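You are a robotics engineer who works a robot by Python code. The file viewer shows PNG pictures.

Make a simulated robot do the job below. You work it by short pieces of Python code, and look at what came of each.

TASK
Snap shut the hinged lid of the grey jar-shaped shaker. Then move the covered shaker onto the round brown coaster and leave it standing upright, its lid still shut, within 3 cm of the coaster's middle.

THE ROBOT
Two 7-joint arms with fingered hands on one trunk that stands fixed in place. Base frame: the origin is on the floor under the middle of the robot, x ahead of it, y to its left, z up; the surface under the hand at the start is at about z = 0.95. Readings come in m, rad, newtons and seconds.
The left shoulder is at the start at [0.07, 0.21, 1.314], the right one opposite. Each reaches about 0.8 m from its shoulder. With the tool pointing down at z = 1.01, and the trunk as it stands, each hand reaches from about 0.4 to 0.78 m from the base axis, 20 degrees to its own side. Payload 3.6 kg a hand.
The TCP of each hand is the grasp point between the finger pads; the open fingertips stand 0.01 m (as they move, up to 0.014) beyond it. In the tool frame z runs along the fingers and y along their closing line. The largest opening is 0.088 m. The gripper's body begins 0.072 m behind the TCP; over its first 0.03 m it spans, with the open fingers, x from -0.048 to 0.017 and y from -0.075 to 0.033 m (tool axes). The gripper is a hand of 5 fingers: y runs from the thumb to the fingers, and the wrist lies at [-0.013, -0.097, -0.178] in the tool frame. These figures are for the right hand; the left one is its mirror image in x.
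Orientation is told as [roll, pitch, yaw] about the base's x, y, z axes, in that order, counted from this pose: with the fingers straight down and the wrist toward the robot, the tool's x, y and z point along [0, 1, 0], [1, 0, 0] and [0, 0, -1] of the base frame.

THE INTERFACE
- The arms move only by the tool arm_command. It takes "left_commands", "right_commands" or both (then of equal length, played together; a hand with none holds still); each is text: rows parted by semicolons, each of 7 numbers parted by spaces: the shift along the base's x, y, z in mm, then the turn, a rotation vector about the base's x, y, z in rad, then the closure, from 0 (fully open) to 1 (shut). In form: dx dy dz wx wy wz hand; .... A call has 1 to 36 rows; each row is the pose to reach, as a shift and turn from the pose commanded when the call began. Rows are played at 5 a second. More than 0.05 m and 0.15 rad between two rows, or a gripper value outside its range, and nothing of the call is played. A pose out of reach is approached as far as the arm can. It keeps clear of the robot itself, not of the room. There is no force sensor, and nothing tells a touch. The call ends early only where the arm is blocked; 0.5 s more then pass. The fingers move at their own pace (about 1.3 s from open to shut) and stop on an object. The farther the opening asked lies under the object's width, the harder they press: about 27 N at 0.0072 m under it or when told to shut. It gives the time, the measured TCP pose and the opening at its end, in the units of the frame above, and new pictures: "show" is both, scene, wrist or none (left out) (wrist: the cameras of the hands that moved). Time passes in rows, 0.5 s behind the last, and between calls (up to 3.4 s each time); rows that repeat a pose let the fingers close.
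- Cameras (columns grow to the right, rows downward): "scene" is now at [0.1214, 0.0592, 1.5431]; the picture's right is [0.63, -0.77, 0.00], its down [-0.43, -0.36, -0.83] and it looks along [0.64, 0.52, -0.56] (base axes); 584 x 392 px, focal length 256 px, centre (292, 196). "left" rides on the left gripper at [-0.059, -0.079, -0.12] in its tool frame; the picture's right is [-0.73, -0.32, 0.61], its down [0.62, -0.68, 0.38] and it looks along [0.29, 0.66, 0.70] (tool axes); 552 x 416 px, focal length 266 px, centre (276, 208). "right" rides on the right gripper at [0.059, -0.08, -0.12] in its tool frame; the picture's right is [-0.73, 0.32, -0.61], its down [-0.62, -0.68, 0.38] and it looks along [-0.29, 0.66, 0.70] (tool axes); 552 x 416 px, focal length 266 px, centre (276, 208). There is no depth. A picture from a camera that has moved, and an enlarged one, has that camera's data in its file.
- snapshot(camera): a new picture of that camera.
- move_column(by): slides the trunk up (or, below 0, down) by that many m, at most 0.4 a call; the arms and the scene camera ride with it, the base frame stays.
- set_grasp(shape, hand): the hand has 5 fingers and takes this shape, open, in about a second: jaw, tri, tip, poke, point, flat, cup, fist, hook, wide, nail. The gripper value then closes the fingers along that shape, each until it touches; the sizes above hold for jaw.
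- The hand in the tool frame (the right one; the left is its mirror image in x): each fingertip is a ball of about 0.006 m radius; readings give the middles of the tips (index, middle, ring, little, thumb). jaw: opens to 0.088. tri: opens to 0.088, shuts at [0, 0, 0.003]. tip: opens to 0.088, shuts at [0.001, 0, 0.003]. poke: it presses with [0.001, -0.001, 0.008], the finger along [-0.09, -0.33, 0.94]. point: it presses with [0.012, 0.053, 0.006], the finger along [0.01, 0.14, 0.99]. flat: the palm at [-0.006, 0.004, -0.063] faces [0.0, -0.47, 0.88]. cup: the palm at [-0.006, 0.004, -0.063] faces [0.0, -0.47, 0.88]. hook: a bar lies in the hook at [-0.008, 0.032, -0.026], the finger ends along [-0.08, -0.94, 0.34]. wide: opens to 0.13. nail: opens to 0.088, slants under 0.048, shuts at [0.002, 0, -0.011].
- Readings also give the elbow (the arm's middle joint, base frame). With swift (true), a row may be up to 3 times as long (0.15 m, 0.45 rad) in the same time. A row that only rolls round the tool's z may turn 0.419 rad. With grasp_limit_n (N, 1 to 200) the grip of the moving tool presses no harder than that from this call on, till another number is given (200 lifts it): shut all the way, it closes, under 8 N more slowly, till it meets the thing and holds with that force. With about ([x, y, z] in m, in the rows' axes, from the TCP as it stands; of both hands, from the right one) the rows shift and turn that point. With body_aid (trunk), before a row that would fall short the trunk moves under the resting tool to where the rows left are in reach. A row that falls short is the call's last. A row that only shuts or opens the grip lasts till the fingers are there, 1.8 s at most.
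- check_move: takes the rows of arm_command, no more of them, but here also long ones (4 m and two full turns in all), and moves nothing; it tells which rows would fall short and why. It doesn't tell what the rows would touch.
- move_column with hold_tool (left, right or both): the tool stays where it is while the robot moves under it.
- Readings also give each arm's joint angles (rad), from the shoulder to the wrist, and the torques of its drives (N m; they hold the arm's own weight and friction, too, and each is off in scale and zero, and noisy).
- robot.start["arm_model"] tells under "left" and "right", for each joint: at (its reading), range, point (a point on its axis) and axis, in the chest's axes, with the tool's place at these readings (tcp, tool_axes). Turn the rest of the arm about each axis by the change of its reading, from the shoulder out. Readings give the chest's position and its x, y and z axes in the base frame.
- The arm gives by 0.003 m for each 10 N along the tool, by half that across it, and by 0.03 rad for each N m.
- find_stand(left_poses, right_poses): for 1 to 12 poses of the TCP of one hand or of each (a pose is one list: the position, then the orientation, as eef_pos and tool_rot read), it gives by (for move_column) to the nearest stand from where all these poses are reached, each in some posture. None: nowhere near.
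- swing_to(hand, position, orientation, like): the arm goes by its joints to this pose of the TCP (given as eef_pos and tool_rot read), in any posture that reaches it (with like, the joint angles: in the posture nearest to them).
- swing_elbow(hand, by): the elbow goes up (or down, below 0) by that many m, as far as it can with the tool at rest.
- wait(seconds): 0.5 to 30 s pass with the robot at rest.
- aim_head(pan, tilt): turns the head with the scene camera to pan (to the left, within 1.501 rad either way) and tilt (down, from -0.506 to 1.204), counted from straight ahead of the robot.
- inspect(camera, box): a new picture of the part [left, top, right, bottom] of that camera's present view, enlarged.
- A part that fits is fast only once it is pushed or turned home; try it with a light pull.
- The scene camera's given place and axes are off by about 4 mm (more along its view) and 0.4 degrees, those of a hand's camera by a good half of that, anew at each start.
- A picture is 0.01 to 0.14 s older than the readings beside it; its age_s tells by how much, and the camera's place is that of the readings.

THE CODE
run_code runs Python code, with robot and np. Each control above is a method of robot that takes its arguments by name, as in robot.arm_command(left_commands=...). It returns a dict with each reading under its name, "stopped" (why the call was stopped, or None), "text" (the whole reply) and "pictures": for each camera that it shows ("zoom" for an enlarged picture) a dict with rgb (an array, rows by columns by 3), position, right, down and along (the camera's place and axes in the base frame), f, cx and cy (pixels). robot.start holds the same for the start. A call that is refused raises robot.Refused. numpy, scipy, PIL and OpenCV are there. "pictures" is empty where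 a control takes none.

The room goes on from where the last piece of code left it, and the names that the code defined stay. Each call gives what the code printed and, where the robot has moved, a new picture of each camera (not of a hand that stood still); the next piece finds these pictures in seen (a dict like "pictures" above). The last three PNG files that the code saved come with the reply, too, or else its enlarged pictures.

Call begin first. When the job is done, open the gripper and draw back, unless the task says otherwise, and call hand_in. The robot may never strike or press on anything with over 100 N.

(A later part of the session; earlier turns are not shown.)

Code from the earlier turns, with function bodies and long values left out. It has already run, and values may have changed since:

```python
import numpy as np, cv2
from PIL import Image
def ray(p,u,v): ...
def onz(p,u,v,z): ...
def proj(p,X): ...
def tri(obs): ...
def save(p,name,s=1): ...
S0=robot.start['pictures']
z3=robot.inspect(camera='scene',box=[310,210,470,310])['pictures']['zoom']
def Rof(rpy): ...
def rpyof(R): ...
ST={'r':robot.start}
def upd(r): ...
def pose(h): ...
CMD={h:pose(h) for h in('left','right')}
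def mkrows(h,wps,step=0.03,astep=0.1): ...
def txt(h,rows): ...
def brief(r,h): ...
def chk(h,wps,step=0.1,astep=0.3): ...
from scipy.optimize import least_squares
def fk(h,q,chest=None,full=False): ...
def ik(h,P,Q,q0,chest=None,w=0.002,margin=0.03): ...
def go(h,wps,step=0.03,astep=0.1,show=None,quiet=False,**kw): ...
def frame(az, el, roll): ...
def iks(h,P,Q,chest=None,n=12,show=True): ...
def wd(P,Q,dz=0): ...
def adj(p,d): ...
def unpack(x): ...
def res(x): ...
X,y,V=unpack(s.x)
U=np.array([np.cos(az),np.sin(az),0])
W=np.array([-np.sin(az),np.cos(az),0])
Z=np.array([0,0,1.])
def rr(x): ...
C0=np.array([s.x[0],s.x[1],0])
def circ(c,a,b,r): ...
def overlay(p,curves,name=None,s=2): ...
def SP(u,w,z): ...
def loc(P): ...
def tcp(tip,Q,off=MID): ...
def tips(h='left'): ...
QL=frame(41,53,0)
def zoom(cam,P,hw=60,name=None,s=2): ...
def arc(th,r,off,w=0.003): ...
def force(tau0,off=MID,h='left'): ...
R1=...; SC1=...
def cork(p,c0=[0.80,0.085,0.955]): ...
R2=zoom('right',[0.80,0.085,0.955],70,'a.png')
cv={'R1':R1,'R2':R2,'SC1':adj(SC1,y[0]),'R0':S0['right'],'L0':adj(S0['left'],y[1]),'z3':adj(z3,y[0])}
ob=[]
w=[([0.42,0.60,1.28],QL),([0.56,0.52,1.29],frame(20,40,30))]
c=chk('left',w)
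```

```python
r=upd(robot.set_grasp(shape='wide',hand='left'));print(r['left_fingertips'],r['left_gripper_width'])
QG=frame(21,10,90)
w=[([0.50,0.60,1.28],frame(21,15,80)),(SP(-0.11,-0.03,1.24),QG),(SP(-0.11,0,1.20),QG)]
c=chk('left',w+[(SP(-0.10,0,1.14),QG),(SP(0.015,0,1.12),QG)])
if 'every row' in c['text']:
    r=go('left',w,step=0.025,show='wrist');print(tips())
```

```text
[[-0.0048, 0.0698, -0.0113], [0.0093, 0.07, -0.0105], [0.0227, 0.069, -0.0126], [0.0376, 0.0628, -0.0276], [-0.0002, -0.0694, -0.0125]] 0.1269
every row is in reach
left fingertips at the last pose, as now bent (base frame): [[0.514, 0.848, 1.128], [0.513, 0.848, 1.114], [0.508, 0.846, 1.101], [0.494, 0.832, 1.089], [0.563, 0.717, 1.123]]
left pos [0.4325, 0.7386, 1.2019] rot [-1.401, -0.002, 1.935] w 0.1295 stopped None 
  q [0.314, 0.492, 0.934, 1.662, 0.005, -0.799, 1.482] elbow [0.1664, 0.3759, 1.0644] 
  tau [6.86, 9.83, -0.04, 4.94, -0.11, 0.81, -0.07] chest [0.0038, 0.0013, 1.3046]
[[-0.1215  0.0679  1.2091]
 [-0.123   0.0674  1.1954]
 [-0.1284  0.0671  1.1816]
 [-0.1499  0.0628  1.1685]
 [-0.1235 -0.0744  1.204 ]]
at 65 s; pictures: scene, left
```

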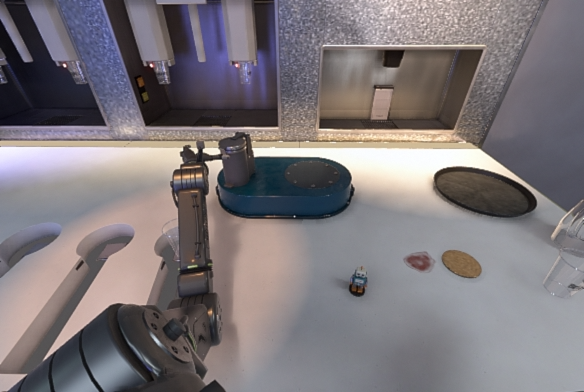

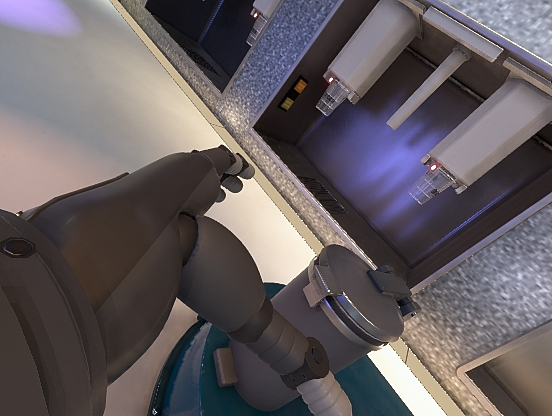

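```python
r=upd(robot.swing_elbow(hand='left',by=0.06));brief(r,'left')
CMD['left']=pose('left')
r=go('left',[(SP(-0.095,0,1.15),QG),(SP(-0.06,0,1.128),QG)],step=0.012,show='wrist');print(tips(),loc(pose('left')[0]))
za=zoom('scene',SP(-0.05,0,1.12),70,'a.png')
```

```text
left pos [0.4332, 0.7401, 1.2029] rot [-1.401, -0.002, 1.937] w 0.1295 stopped None 
  q [-0.215, 0.885, 0.719, 1.662, -0.054, -0.819, 2.309] elbow [0.0516, 0.4584, 1.124] 
  tau [3.23, 13.16, 5.14, 3.81, -0.4, 0.47, -0.11] chest [0.0022, 0.001, 1.3046]
left pos [0.4773, 0.7612, 1.126] rot [-1.393, 0.001, 1.936] w 0.1295 stopped None 
  q [0.04, 0.822, 0.499, 1.326, -0.278, -0.6, 2.416] elbow [0.1041, 0.4435, 1.1082] 
  tau [5.16, 13.44, 3.83, 4.82, -0.31, 0.31, -0.13] chest [0.0034, 0.0012, 1.3056]
[[-0.0716  0.0729  1.133 ]
 [-0.0732  0.0724  1.1194]
 [-0.0787  0.072   1.1057]
 [-0.1003  0.0677  1.0927]
 [-0.0735 -0.0694  1.1284]] [-0.061   0.0013  1.126 ]
at 69 s; pictures: scene, left, a.png
```

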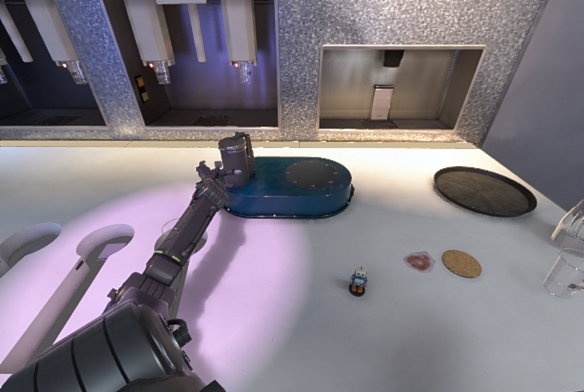

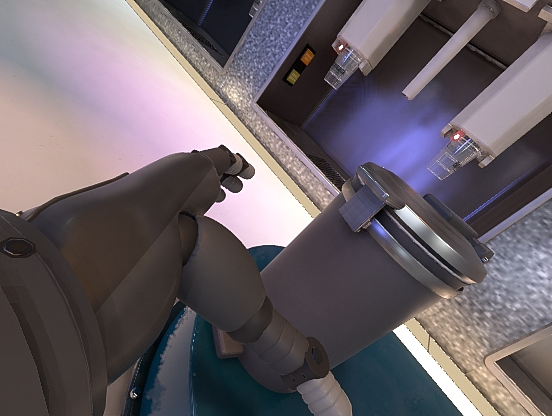

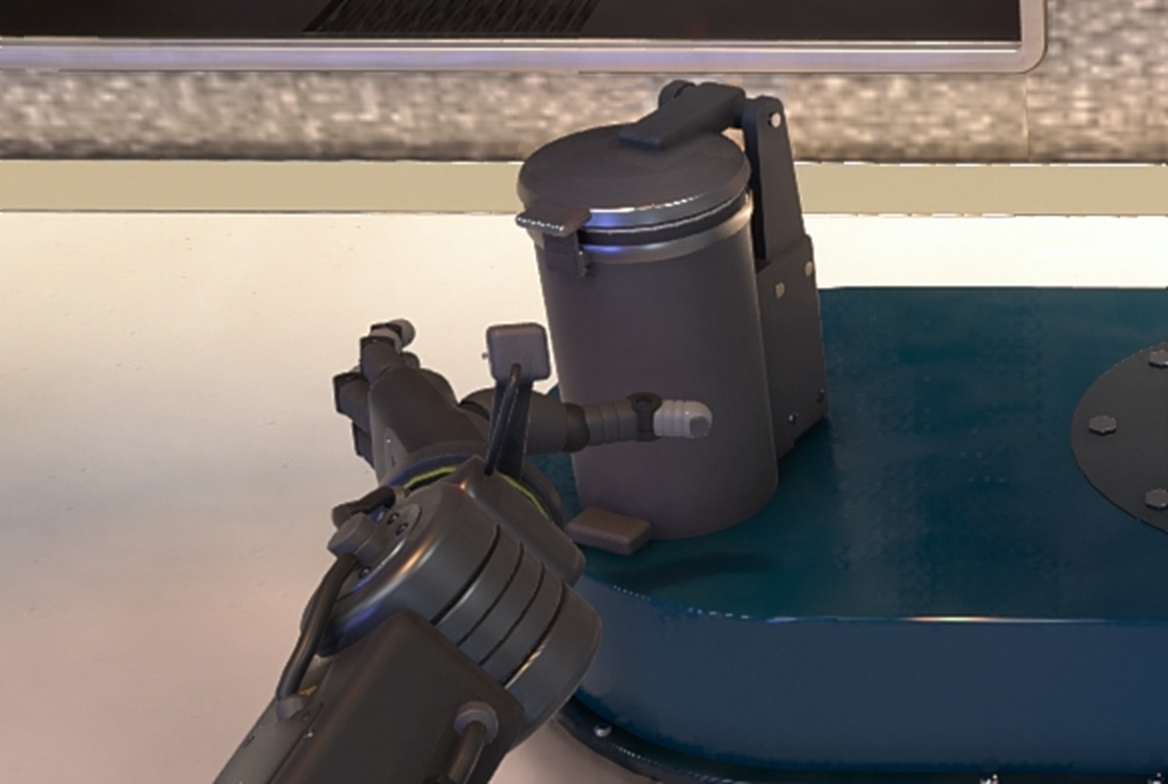

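```python
upd(robot.aim_head(pan=-0.3,tilt=0.5))
pr,Qr=pose('right')
zr=zoom('scene',pr-Qr[:,2]*0.04,55)
def rect(p,O,a,b,ra,rb,res=0.0002):
    A,B=np.meshgrid(np.arange(*ra,res),np.arange(*rb,res))
    uv=proj(p,O+A[...,None]*a+B[...,None]*b).astype(np.float32)-0.5
    return cv2.remap(np.asarray(p['rgb']).astype(np.uint8),uv[...,0],uv[...,1],cv2.INTER_CUBIC)
im=rect(adj(zr,y[0]),pr,Qr[:,1],Qr[:,2],(-0.1,0.1),(-0.12,0.06))
im=np.clip(255*(im/255.)**0.6,0,255).astype(np.uint8)
f=lambda yy,zz:(int((yy+0.1)/0.0002),int((zz+0.12)/0.0002))
cv2.circle(im,f(0,0),215,(255,0,0),1);cv2.circle(im,f(0,-0.01),215,(0,255,0),1);cv2.circle(im,f(0,0),3,(255,0,0),1)
for t in ST['r']['right_fingertips']: cv2.circle(im,f(t[1],t[2]),30,(255,255,0),1)
Image.fromarray(im).save('a.png');save(zr,'b.png',2)
```

```text
at 71 s; pictures: scene, a.png, b.png
```

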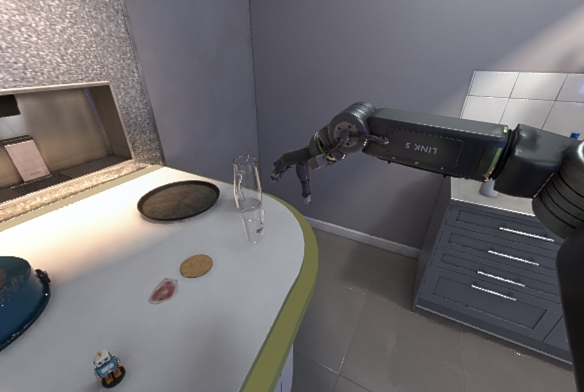

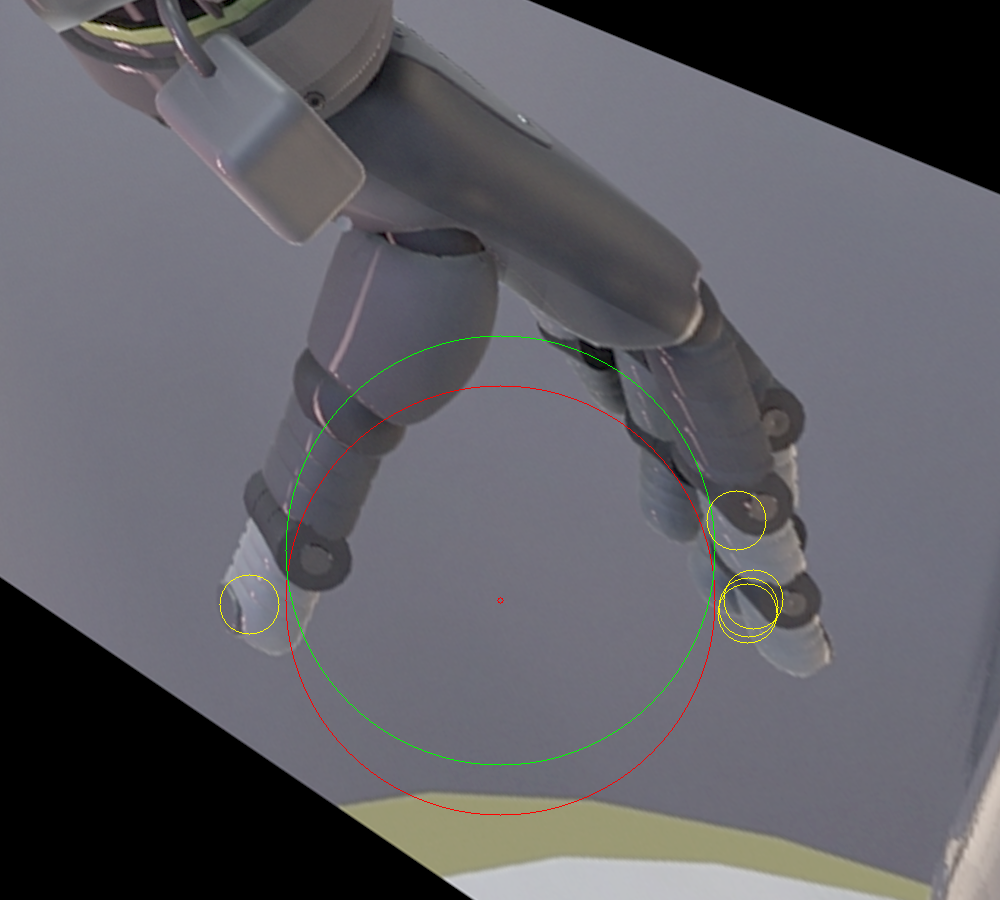

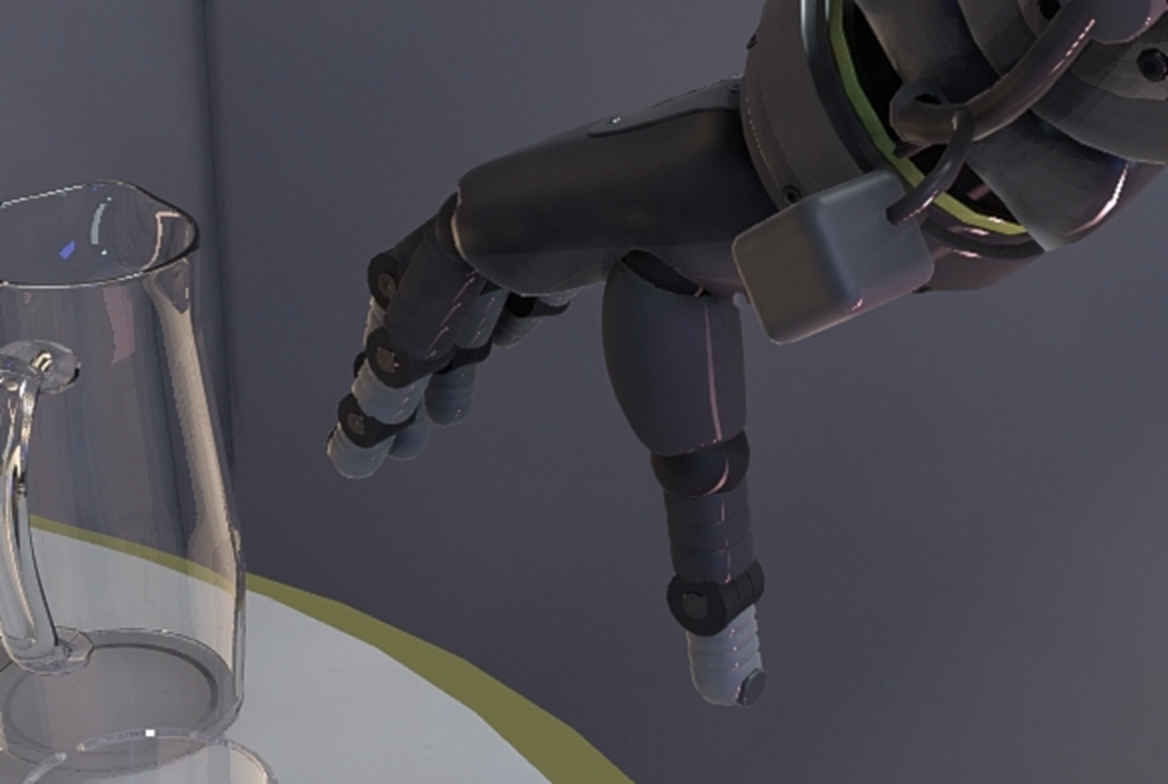

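```python
upd(robot.aim_head(pan=0.9,tilt=0.55))
r=go('left',[(SP(-0.03,-0.008,1.124),QG),(SP(0.002,-0.008,1.122),QG)],step=0.008,show='wrist');print(tips(),loc(pose('left')[0]))
za=zoom('scene',SP(-0.02,0,1.12),60,'a.png')
p=adj(r['pictures']['left'],y[1])
overlay(p,[circ(C0+Z*1.184,U,W,0.0437),circ(C0+Z*1.044,U,W,0.043),circ(C0+Z*1.122,U,W,0.043)],'b.png')
```

```text
left pos [0.5385, 0.7761, 1.1195] rot [-1.391, 0.001, 1.936] w 0.1295 stopped None 
  q [0.414, 0.796, 0.335, 0.977, -0.438, -0.469, 2.414] elbow [0.1802, 0.4372, 1.1244] 
  tau [7.89, 12.28, 2.59, 5.28, -0.22, 0.33, -0.14] chest [0.0038, 0.0012, 1.3056]
[[-0.0091  0.0649  1.1266]
 [-0.0107  0.0644  1.1129]
 [-0.0163  0.064   1.0992]
 [-0.0379  0.0597  1.0863]
 [-0.0111 -0.0774  1.1219]] [ 0.0015 -0.0067  1.1195]
at 75 s; pictures: scene, left, a.png, b.png
```

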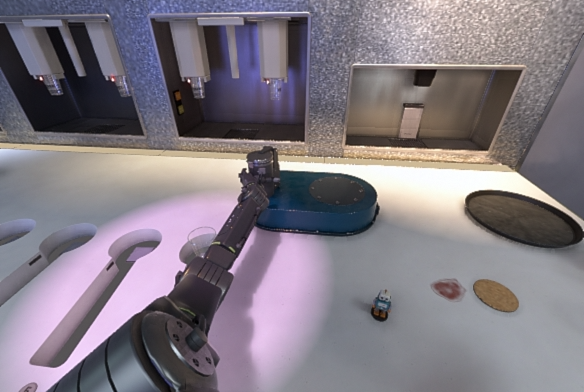

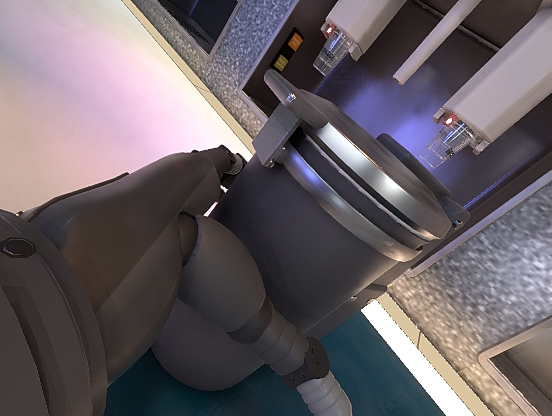

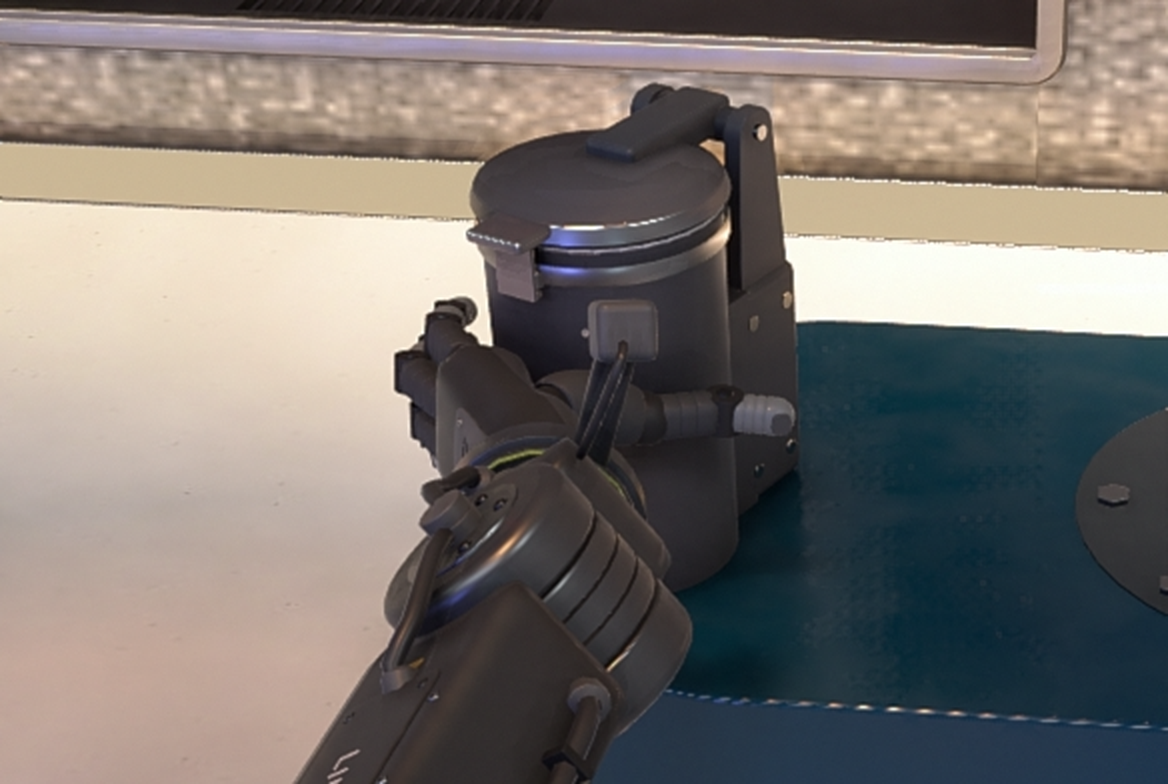

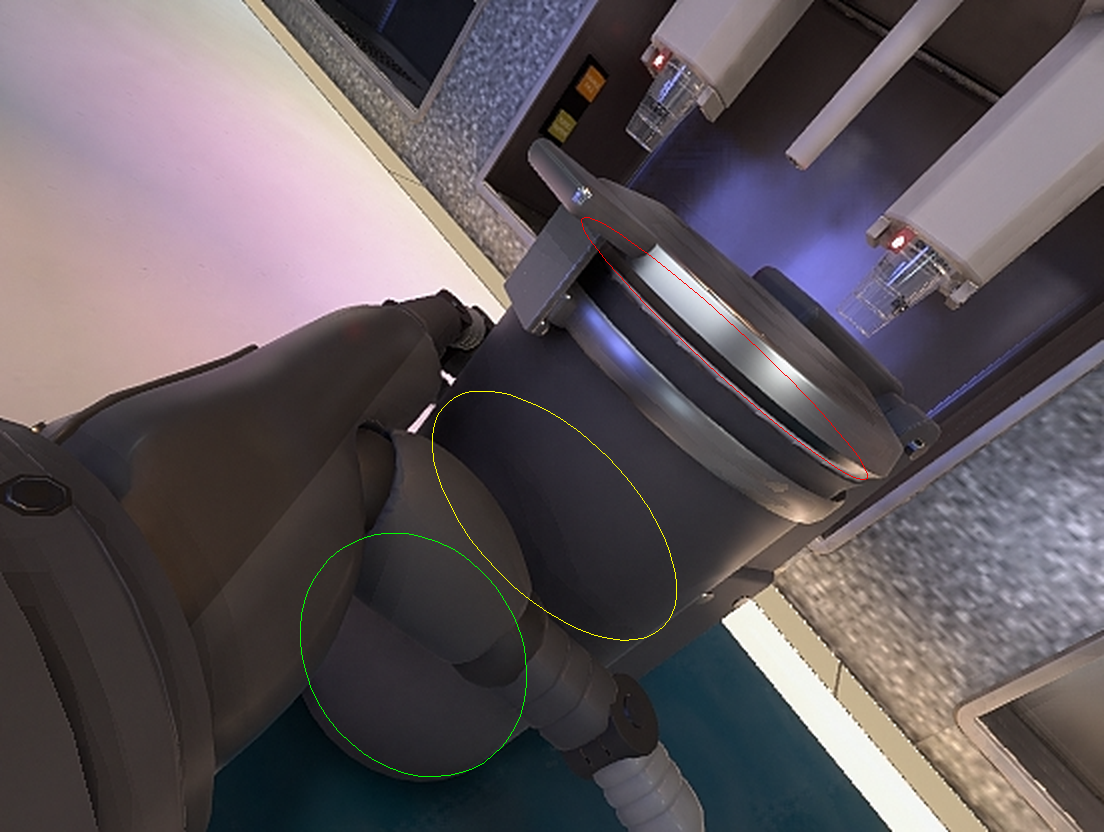

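```python
Lpre=r['pictures']['left']
r=go('left',[(None,None,g) for g in (0.08,0.15,0.2,0.2)],grasp_limit_n=7,quiet=True);print(r['left_gripper_width'],r['left_fingertips'])
r=go('left',[(None,None,g) for g in (0.25,0.3,0.35,0.4,0.4,0.4)],show='wrist');print(r['left_fingertips']);print(tips())
za=zoom('scene',SP(-0.02,0,1.12),60,'a.png')
p=adj(r['pictures']['left'],y[1])
overlay(p,[circ(C0+Z*1.184,U,W,0.0437),circ(C0+Z*1.044,U,W,0.043),circ(C0+Z*1.122,U,W,0.043)],'b.png')
```

```text
0.1034 [[-0.0042, 0.0568, -0.0032], [0.009, 0.0581, -0.0011], [0.0233, 0.0577, -0.004], [0.0364, 0.0533, -0.0189], [-0.0003, -0.0582, -0.0031]]
left pos [0.538, 0.7758, 1.1199] rot [-1.393, -0.001, 1.936] w 0.084 stopped None 
  q [0.414, 0.796, 0.335, 0.979, -0.438, -0.469, 2.416] elbow [0.1802, 0.4372, 1.1244] 
  tau [8.64, 11.42, 2.67, 5.31, -0.35, 0.55, -0.05] chest [0.0034, 0.001, 1.3056]
[[-0.0052, 0.0553, -0.0004], [0.0084, 0.0496, 0.0029], [0.0234, 0.0486, 0.0006], [0.0359, 0.0459, -0.0151], [-0.0003, -0.0482, 0.0021]]
[[ 0.0015  0.0485  1.1251]
 [ 0.0024  0.0428  1.1112]
 [-0.0025  0.0418  1.0968]
 [-0.0202  0.0392  1.0873]
 [ 0.003  -0.055   1.1198]]
at 81 s; pictures: scene, left, a.png, b.png
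```

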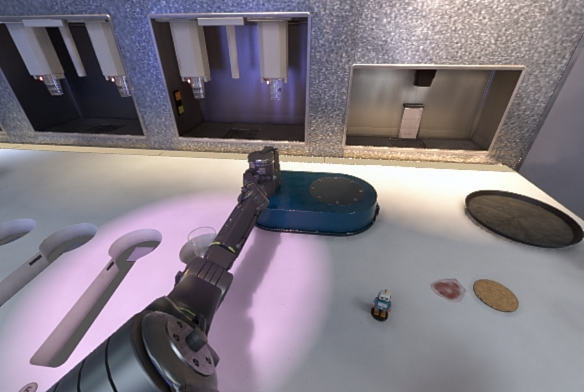

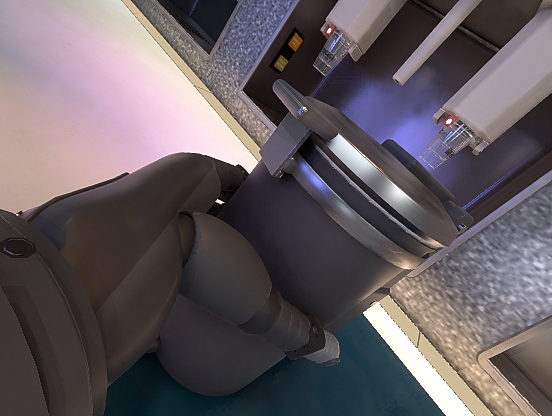

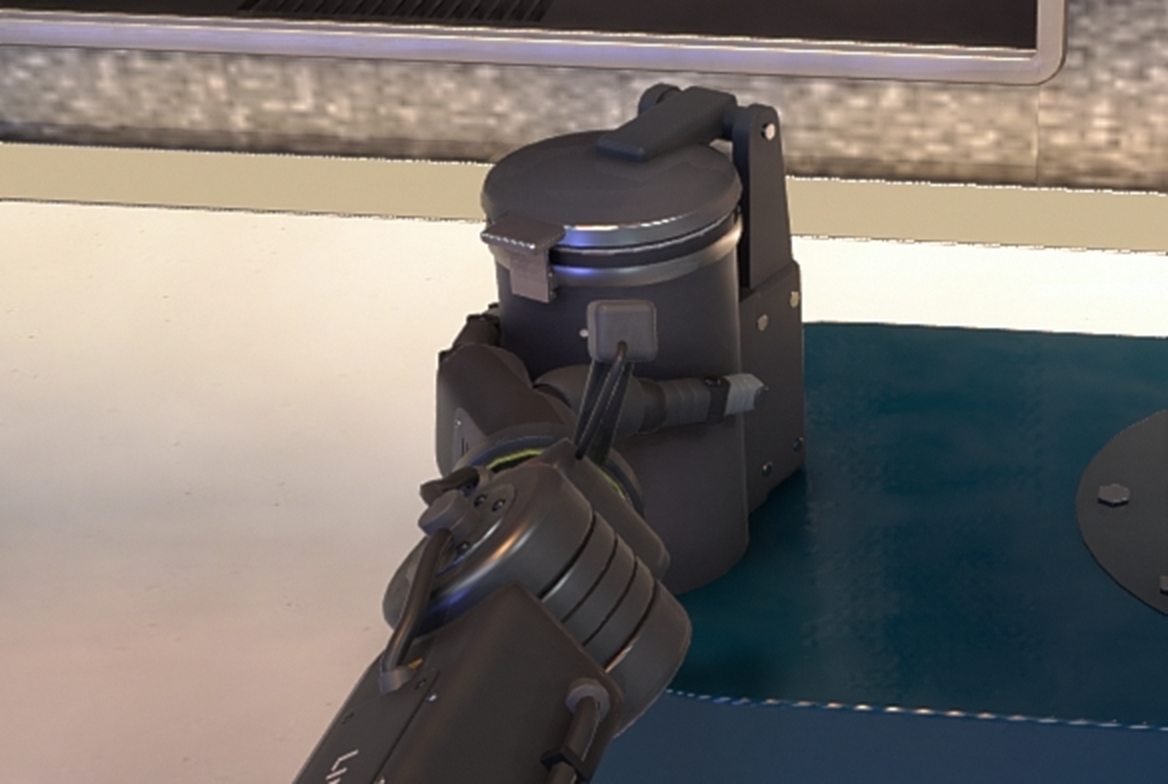

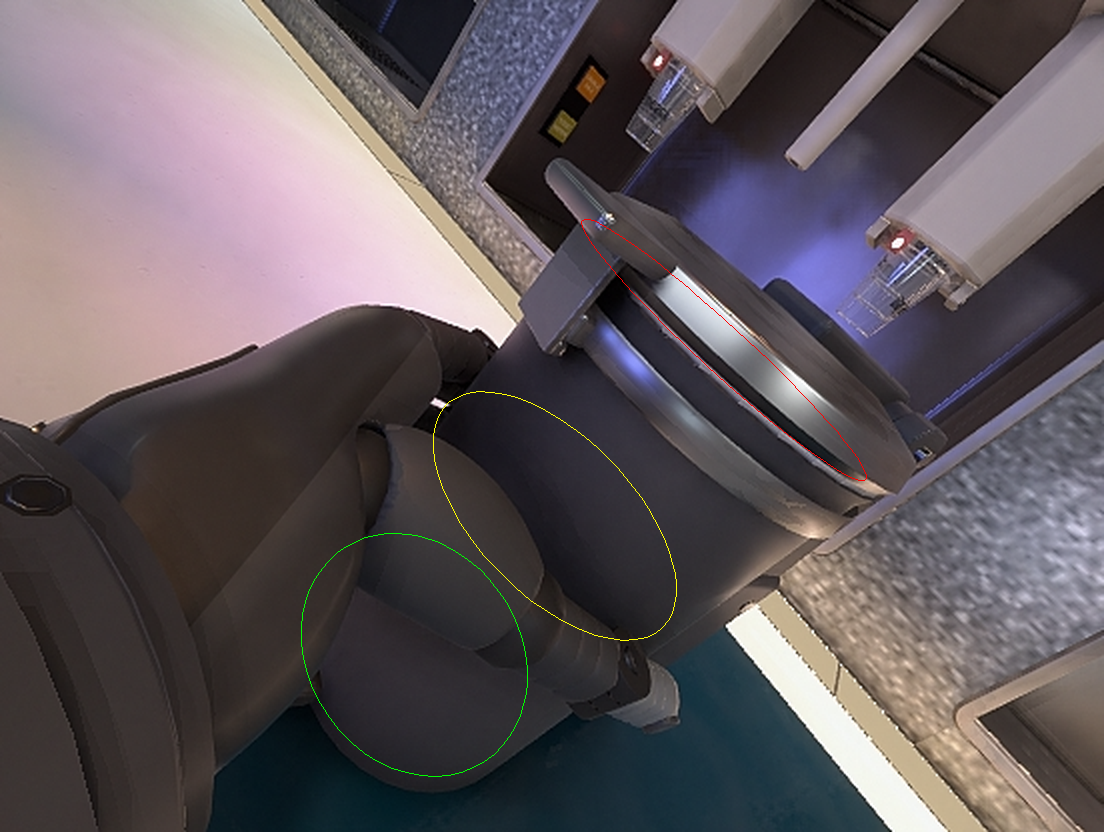

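```python
r=go('left',[(None,None,g) for g in (0.5,0.6,0.6)],grasp_limit_n=15,quiet=True);print(r['left_gripper_width'],r['left_fingertips'])
r=go('left',[(None,None,g) for g in (0.7,0.7,0.7)],grasp_limit_n=27,show='wrist');print(r['left_fingertips'])
Lg=r['pictures']['left'];tauG=np.array(r['left_joint torques']);PG,QGm=pose('left');cmdG=CMD['left'][0].copy()
r=go('left',[(cmdG+[0,0,0.015],QG)],step=0.004,show='wrist');print(r['left_fingertips'],force(tauG,np.zeros(3)))
Lh=r['pictures']['left']
za=zoom('scene',SP(-0.02,0,1.12),60,'a.png')
Image.fromarray(np.hstack([Lg['rgb'],Lh['rgb']]).astype(np.uint8)).resize((1656,624),Image.LANCZOS).save('b.png')
```

```text
0.0821 [[-0.0049, 0.0521, 0.0008], [0.0098, 0.0477, 0.0031], [0.0229, 0.0478, 0.0007], [0.0354, 0.0441, -0.0133], [-0.0003, -0.0482, 0.0021]]
left pos [0.5381, 0.7757, 1.12] rot [-1.394, -0.003, 1.936] w 0.083 stopped None 
  q [0.414, 0.794, 0.337, 0.979, -0.445, -0.468, 2.417] elbow [0.1802, 0.4372, 1.1244] 
  tau [8.18, 12.13, 2.48, 5.39, -0.18, 0.4, -0.04] chest [0.0036, 0.0009, 1.3056]
[[-0.0054, 0.051, 0.0019], [0.0098, 0.0469, 0.004], [0.0229, 0.0478, 0.0007], [0.0354, 0.0441, -0.0133], [-0.0005, -0.0474, 0.002]]
left pos [0.5375, 0.7779, 1.1331] rot [-1.388, 0.001, 1.937] w 0.0826 stopped None 
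  q [0.396, 0.831, 0.309, 1.023, -0.368, -0.517, 2.395] elbow [0.1726, 0.4429, 1.1302] 
  tau [9.97, 15.21, 3.64, 7.15, -0.48, 1.04, 0.12] chest [0.0044, 0.0031, 1.3057]
[[-0.0048, 0.0507, 0.0019], [0.0105, 0.047, 0.0042], [0.024, 0.0482, 0.0007], [0.0361, 0.0446, -0.0142], [0.0004, -0.0471, 0.0023]] [ 0.267  -0.3801 -5.0611]
at 85 s; pictures: scene, left, a.png, b.png
```

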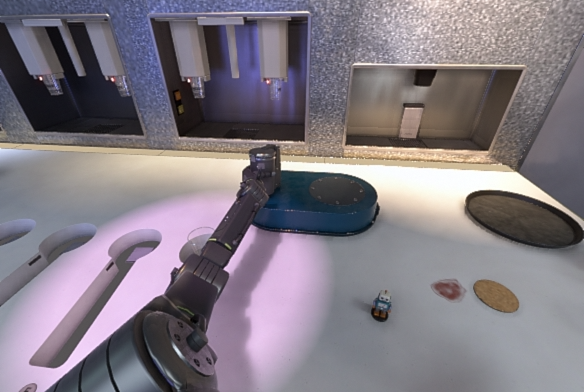

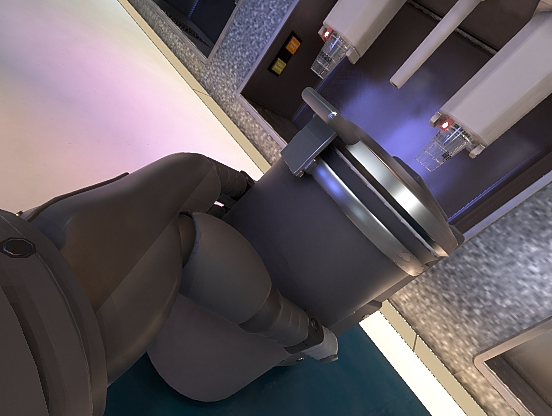

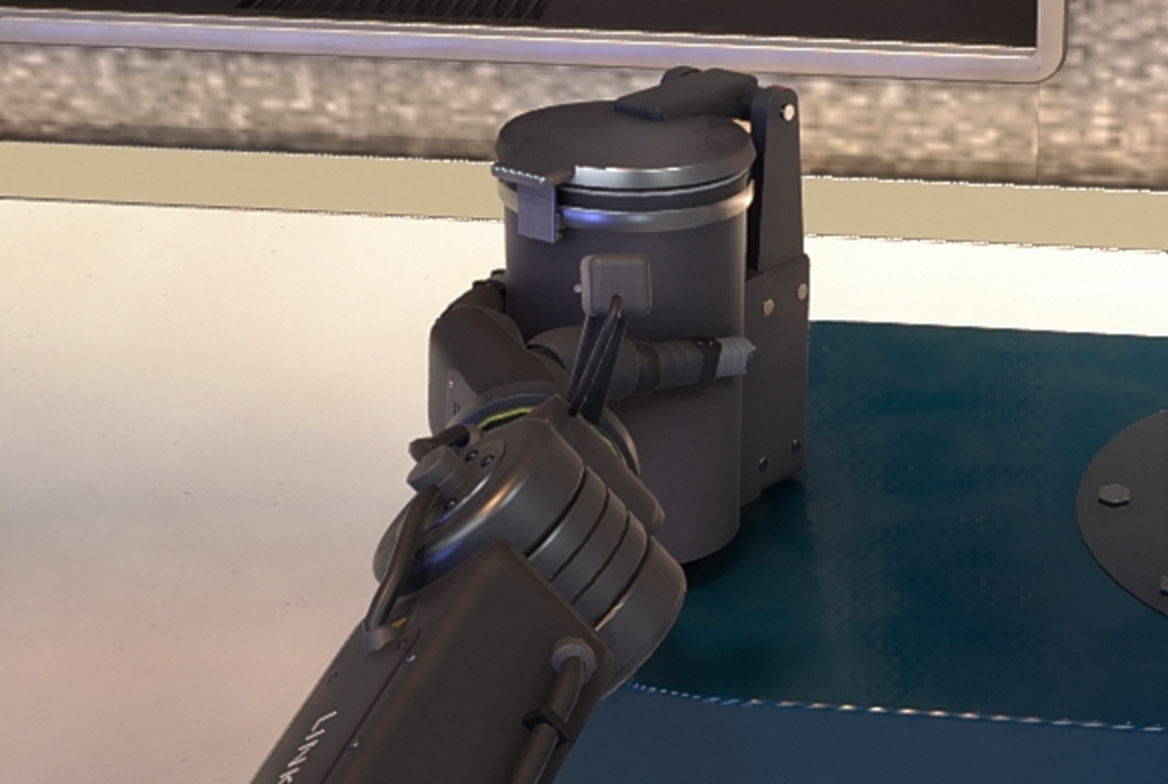

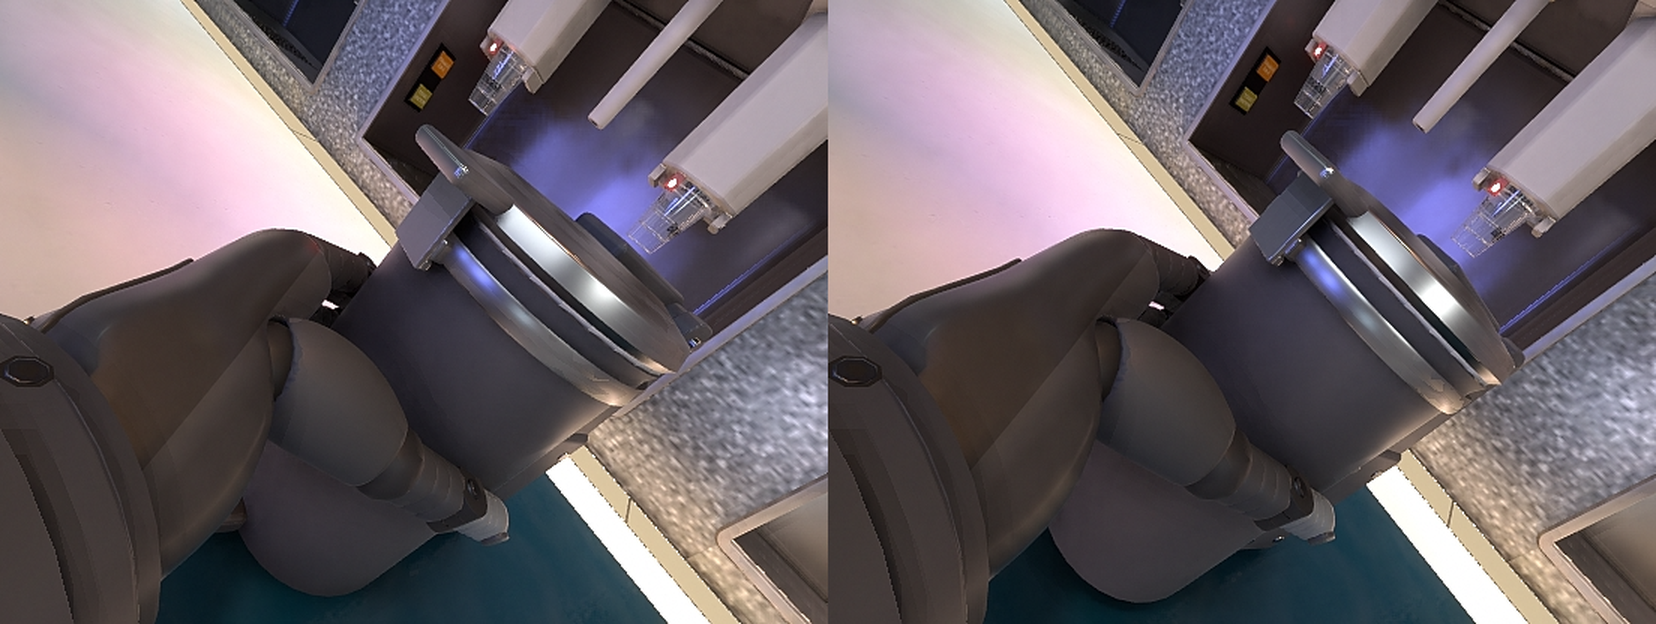

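```python
r=go('left',[(cmdG+[0,0,0.001],QG)],step=0.003,show='wrist');print(r['left_fingertips'],force(tauG,np.zeros(3)))
zt=robot.inspect(camera='left',box=[170,190,410,400])['pictures']['zoom'];save(zt,'b.png',2)
za=zoom('scene',SP(-0.02,0,1.12),50,'a.png')
```

```text
left pos [0.537, 0.7754, 1.1229] rot [-1.405, -0.002, 1.937] w 0.0822 stopped None 
  q [0.408, 0.796, 0.337, 0.984, -0.454, -0.466, 2.435] elbow [0.1774, 0.4361, 1.127] 
  tau [7.59, 10.89, 2.47, 5.1, -0.24, 0.41, -0.06] chest [0.0027, 0.0005, 1.3067]
[[-0.005, 0.0509, 0.001], [0.0078, 0.0473, 0.0037], [0.0229, 0.0477, 0.0005], [0.0372, 0.0428, -0.0132], [0.0, -0.0471, 0.0021]] [2.0673 3.0489 0.5824]
at 86 s; pictures: scene, left, b.png, a.png
```

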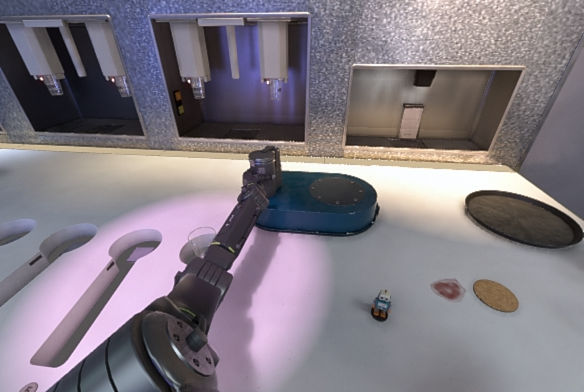

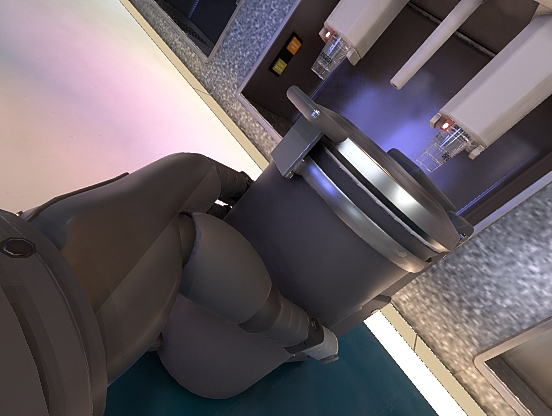

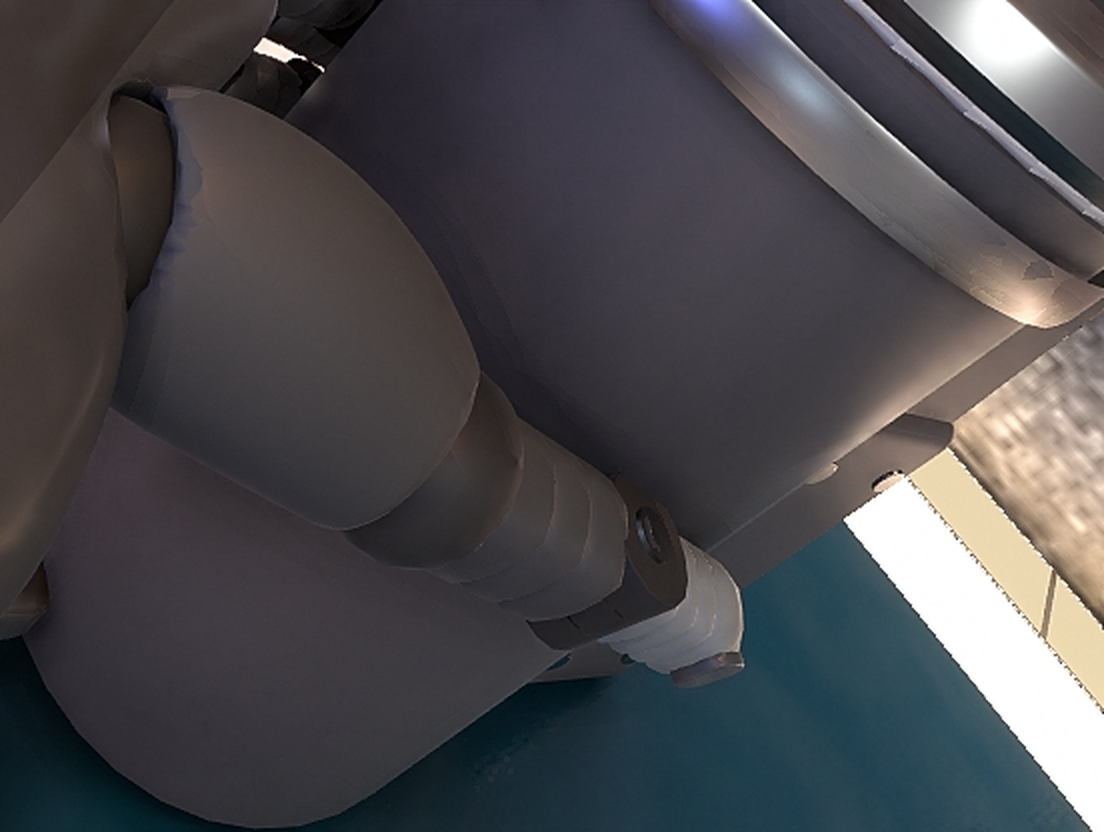

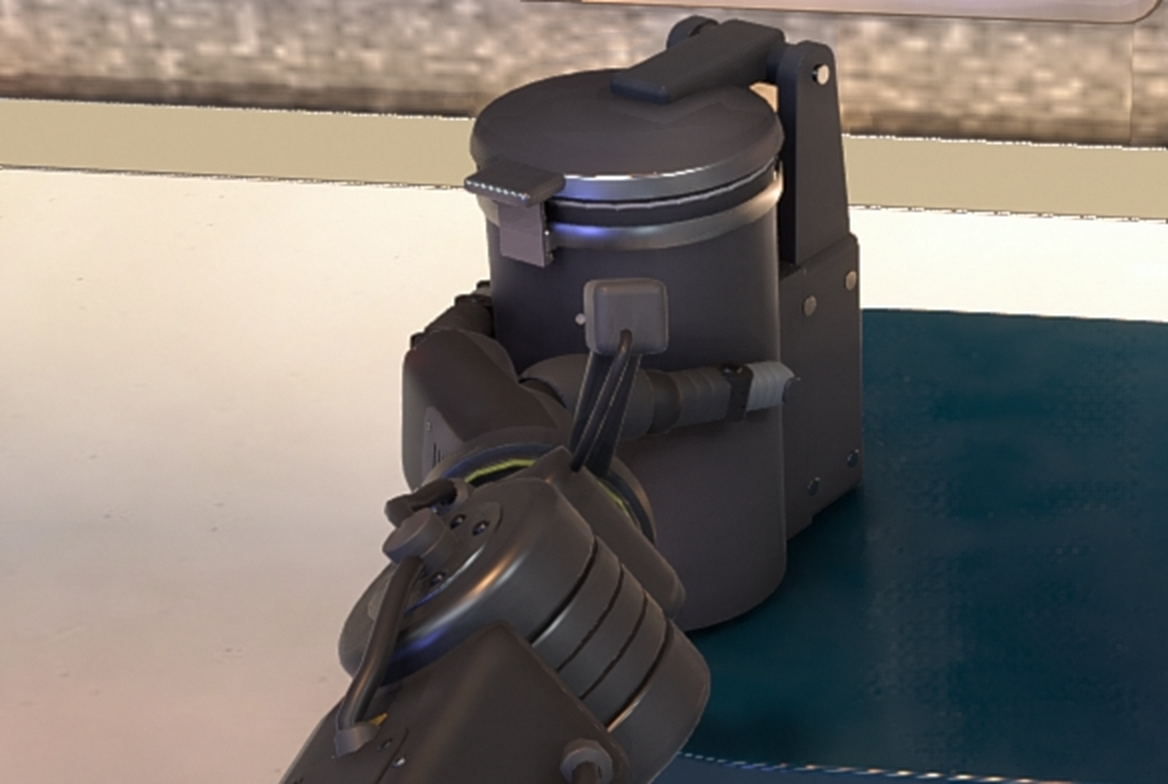

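```python
r=go('left',[(cmdG+[0,0,-0.002],QG)],step=0.002,quiet=True)
r=go('left',[(None,None,0.4),(None,None,0.36),(None,None,0.3),(None,None,0.2),(None,None,0.1),(None,None,0.0),(None,None,0.0)],show='wrist')
Lrel=r['pictures']['left'];print(r['left_fingertips'])
za=zoom('scene',SP(-0.02,0,1.12),50,'a.png')
zt=robot.inspect(camera='left',box=[230,60,490,340])['pictures']['zoom'];save(zt,'b.png',2)
save(Lpre,'c.png',2)
```

```text
left pos [0.5387, 0.7764, 1.1175] rot [-1.395, -0.003, 1.937] w 0.1292 stopped None 
  q [0.408, 0.792, 0.337, 0.977, -0.454, -0.466, 2.431] elbow [0.1786, 0.437, 1.1268] 
  tau [8.2, 11.89, 2.54, 5.29, -0.32, 0.4, -0.08] chest [0.0032, 0.0008, 1.3067]
[[-0.005, 0.0696, -0.0126], [0.0098, 0.0708, -0.0112], [0.0236, 0.0707, -0.0136], [0.0384, 0.0642, -0.0299], [0.0003, -0.0709, -0.0125]]
at 90 s; pictures: scene, left, a.png, b.png, c.png
```

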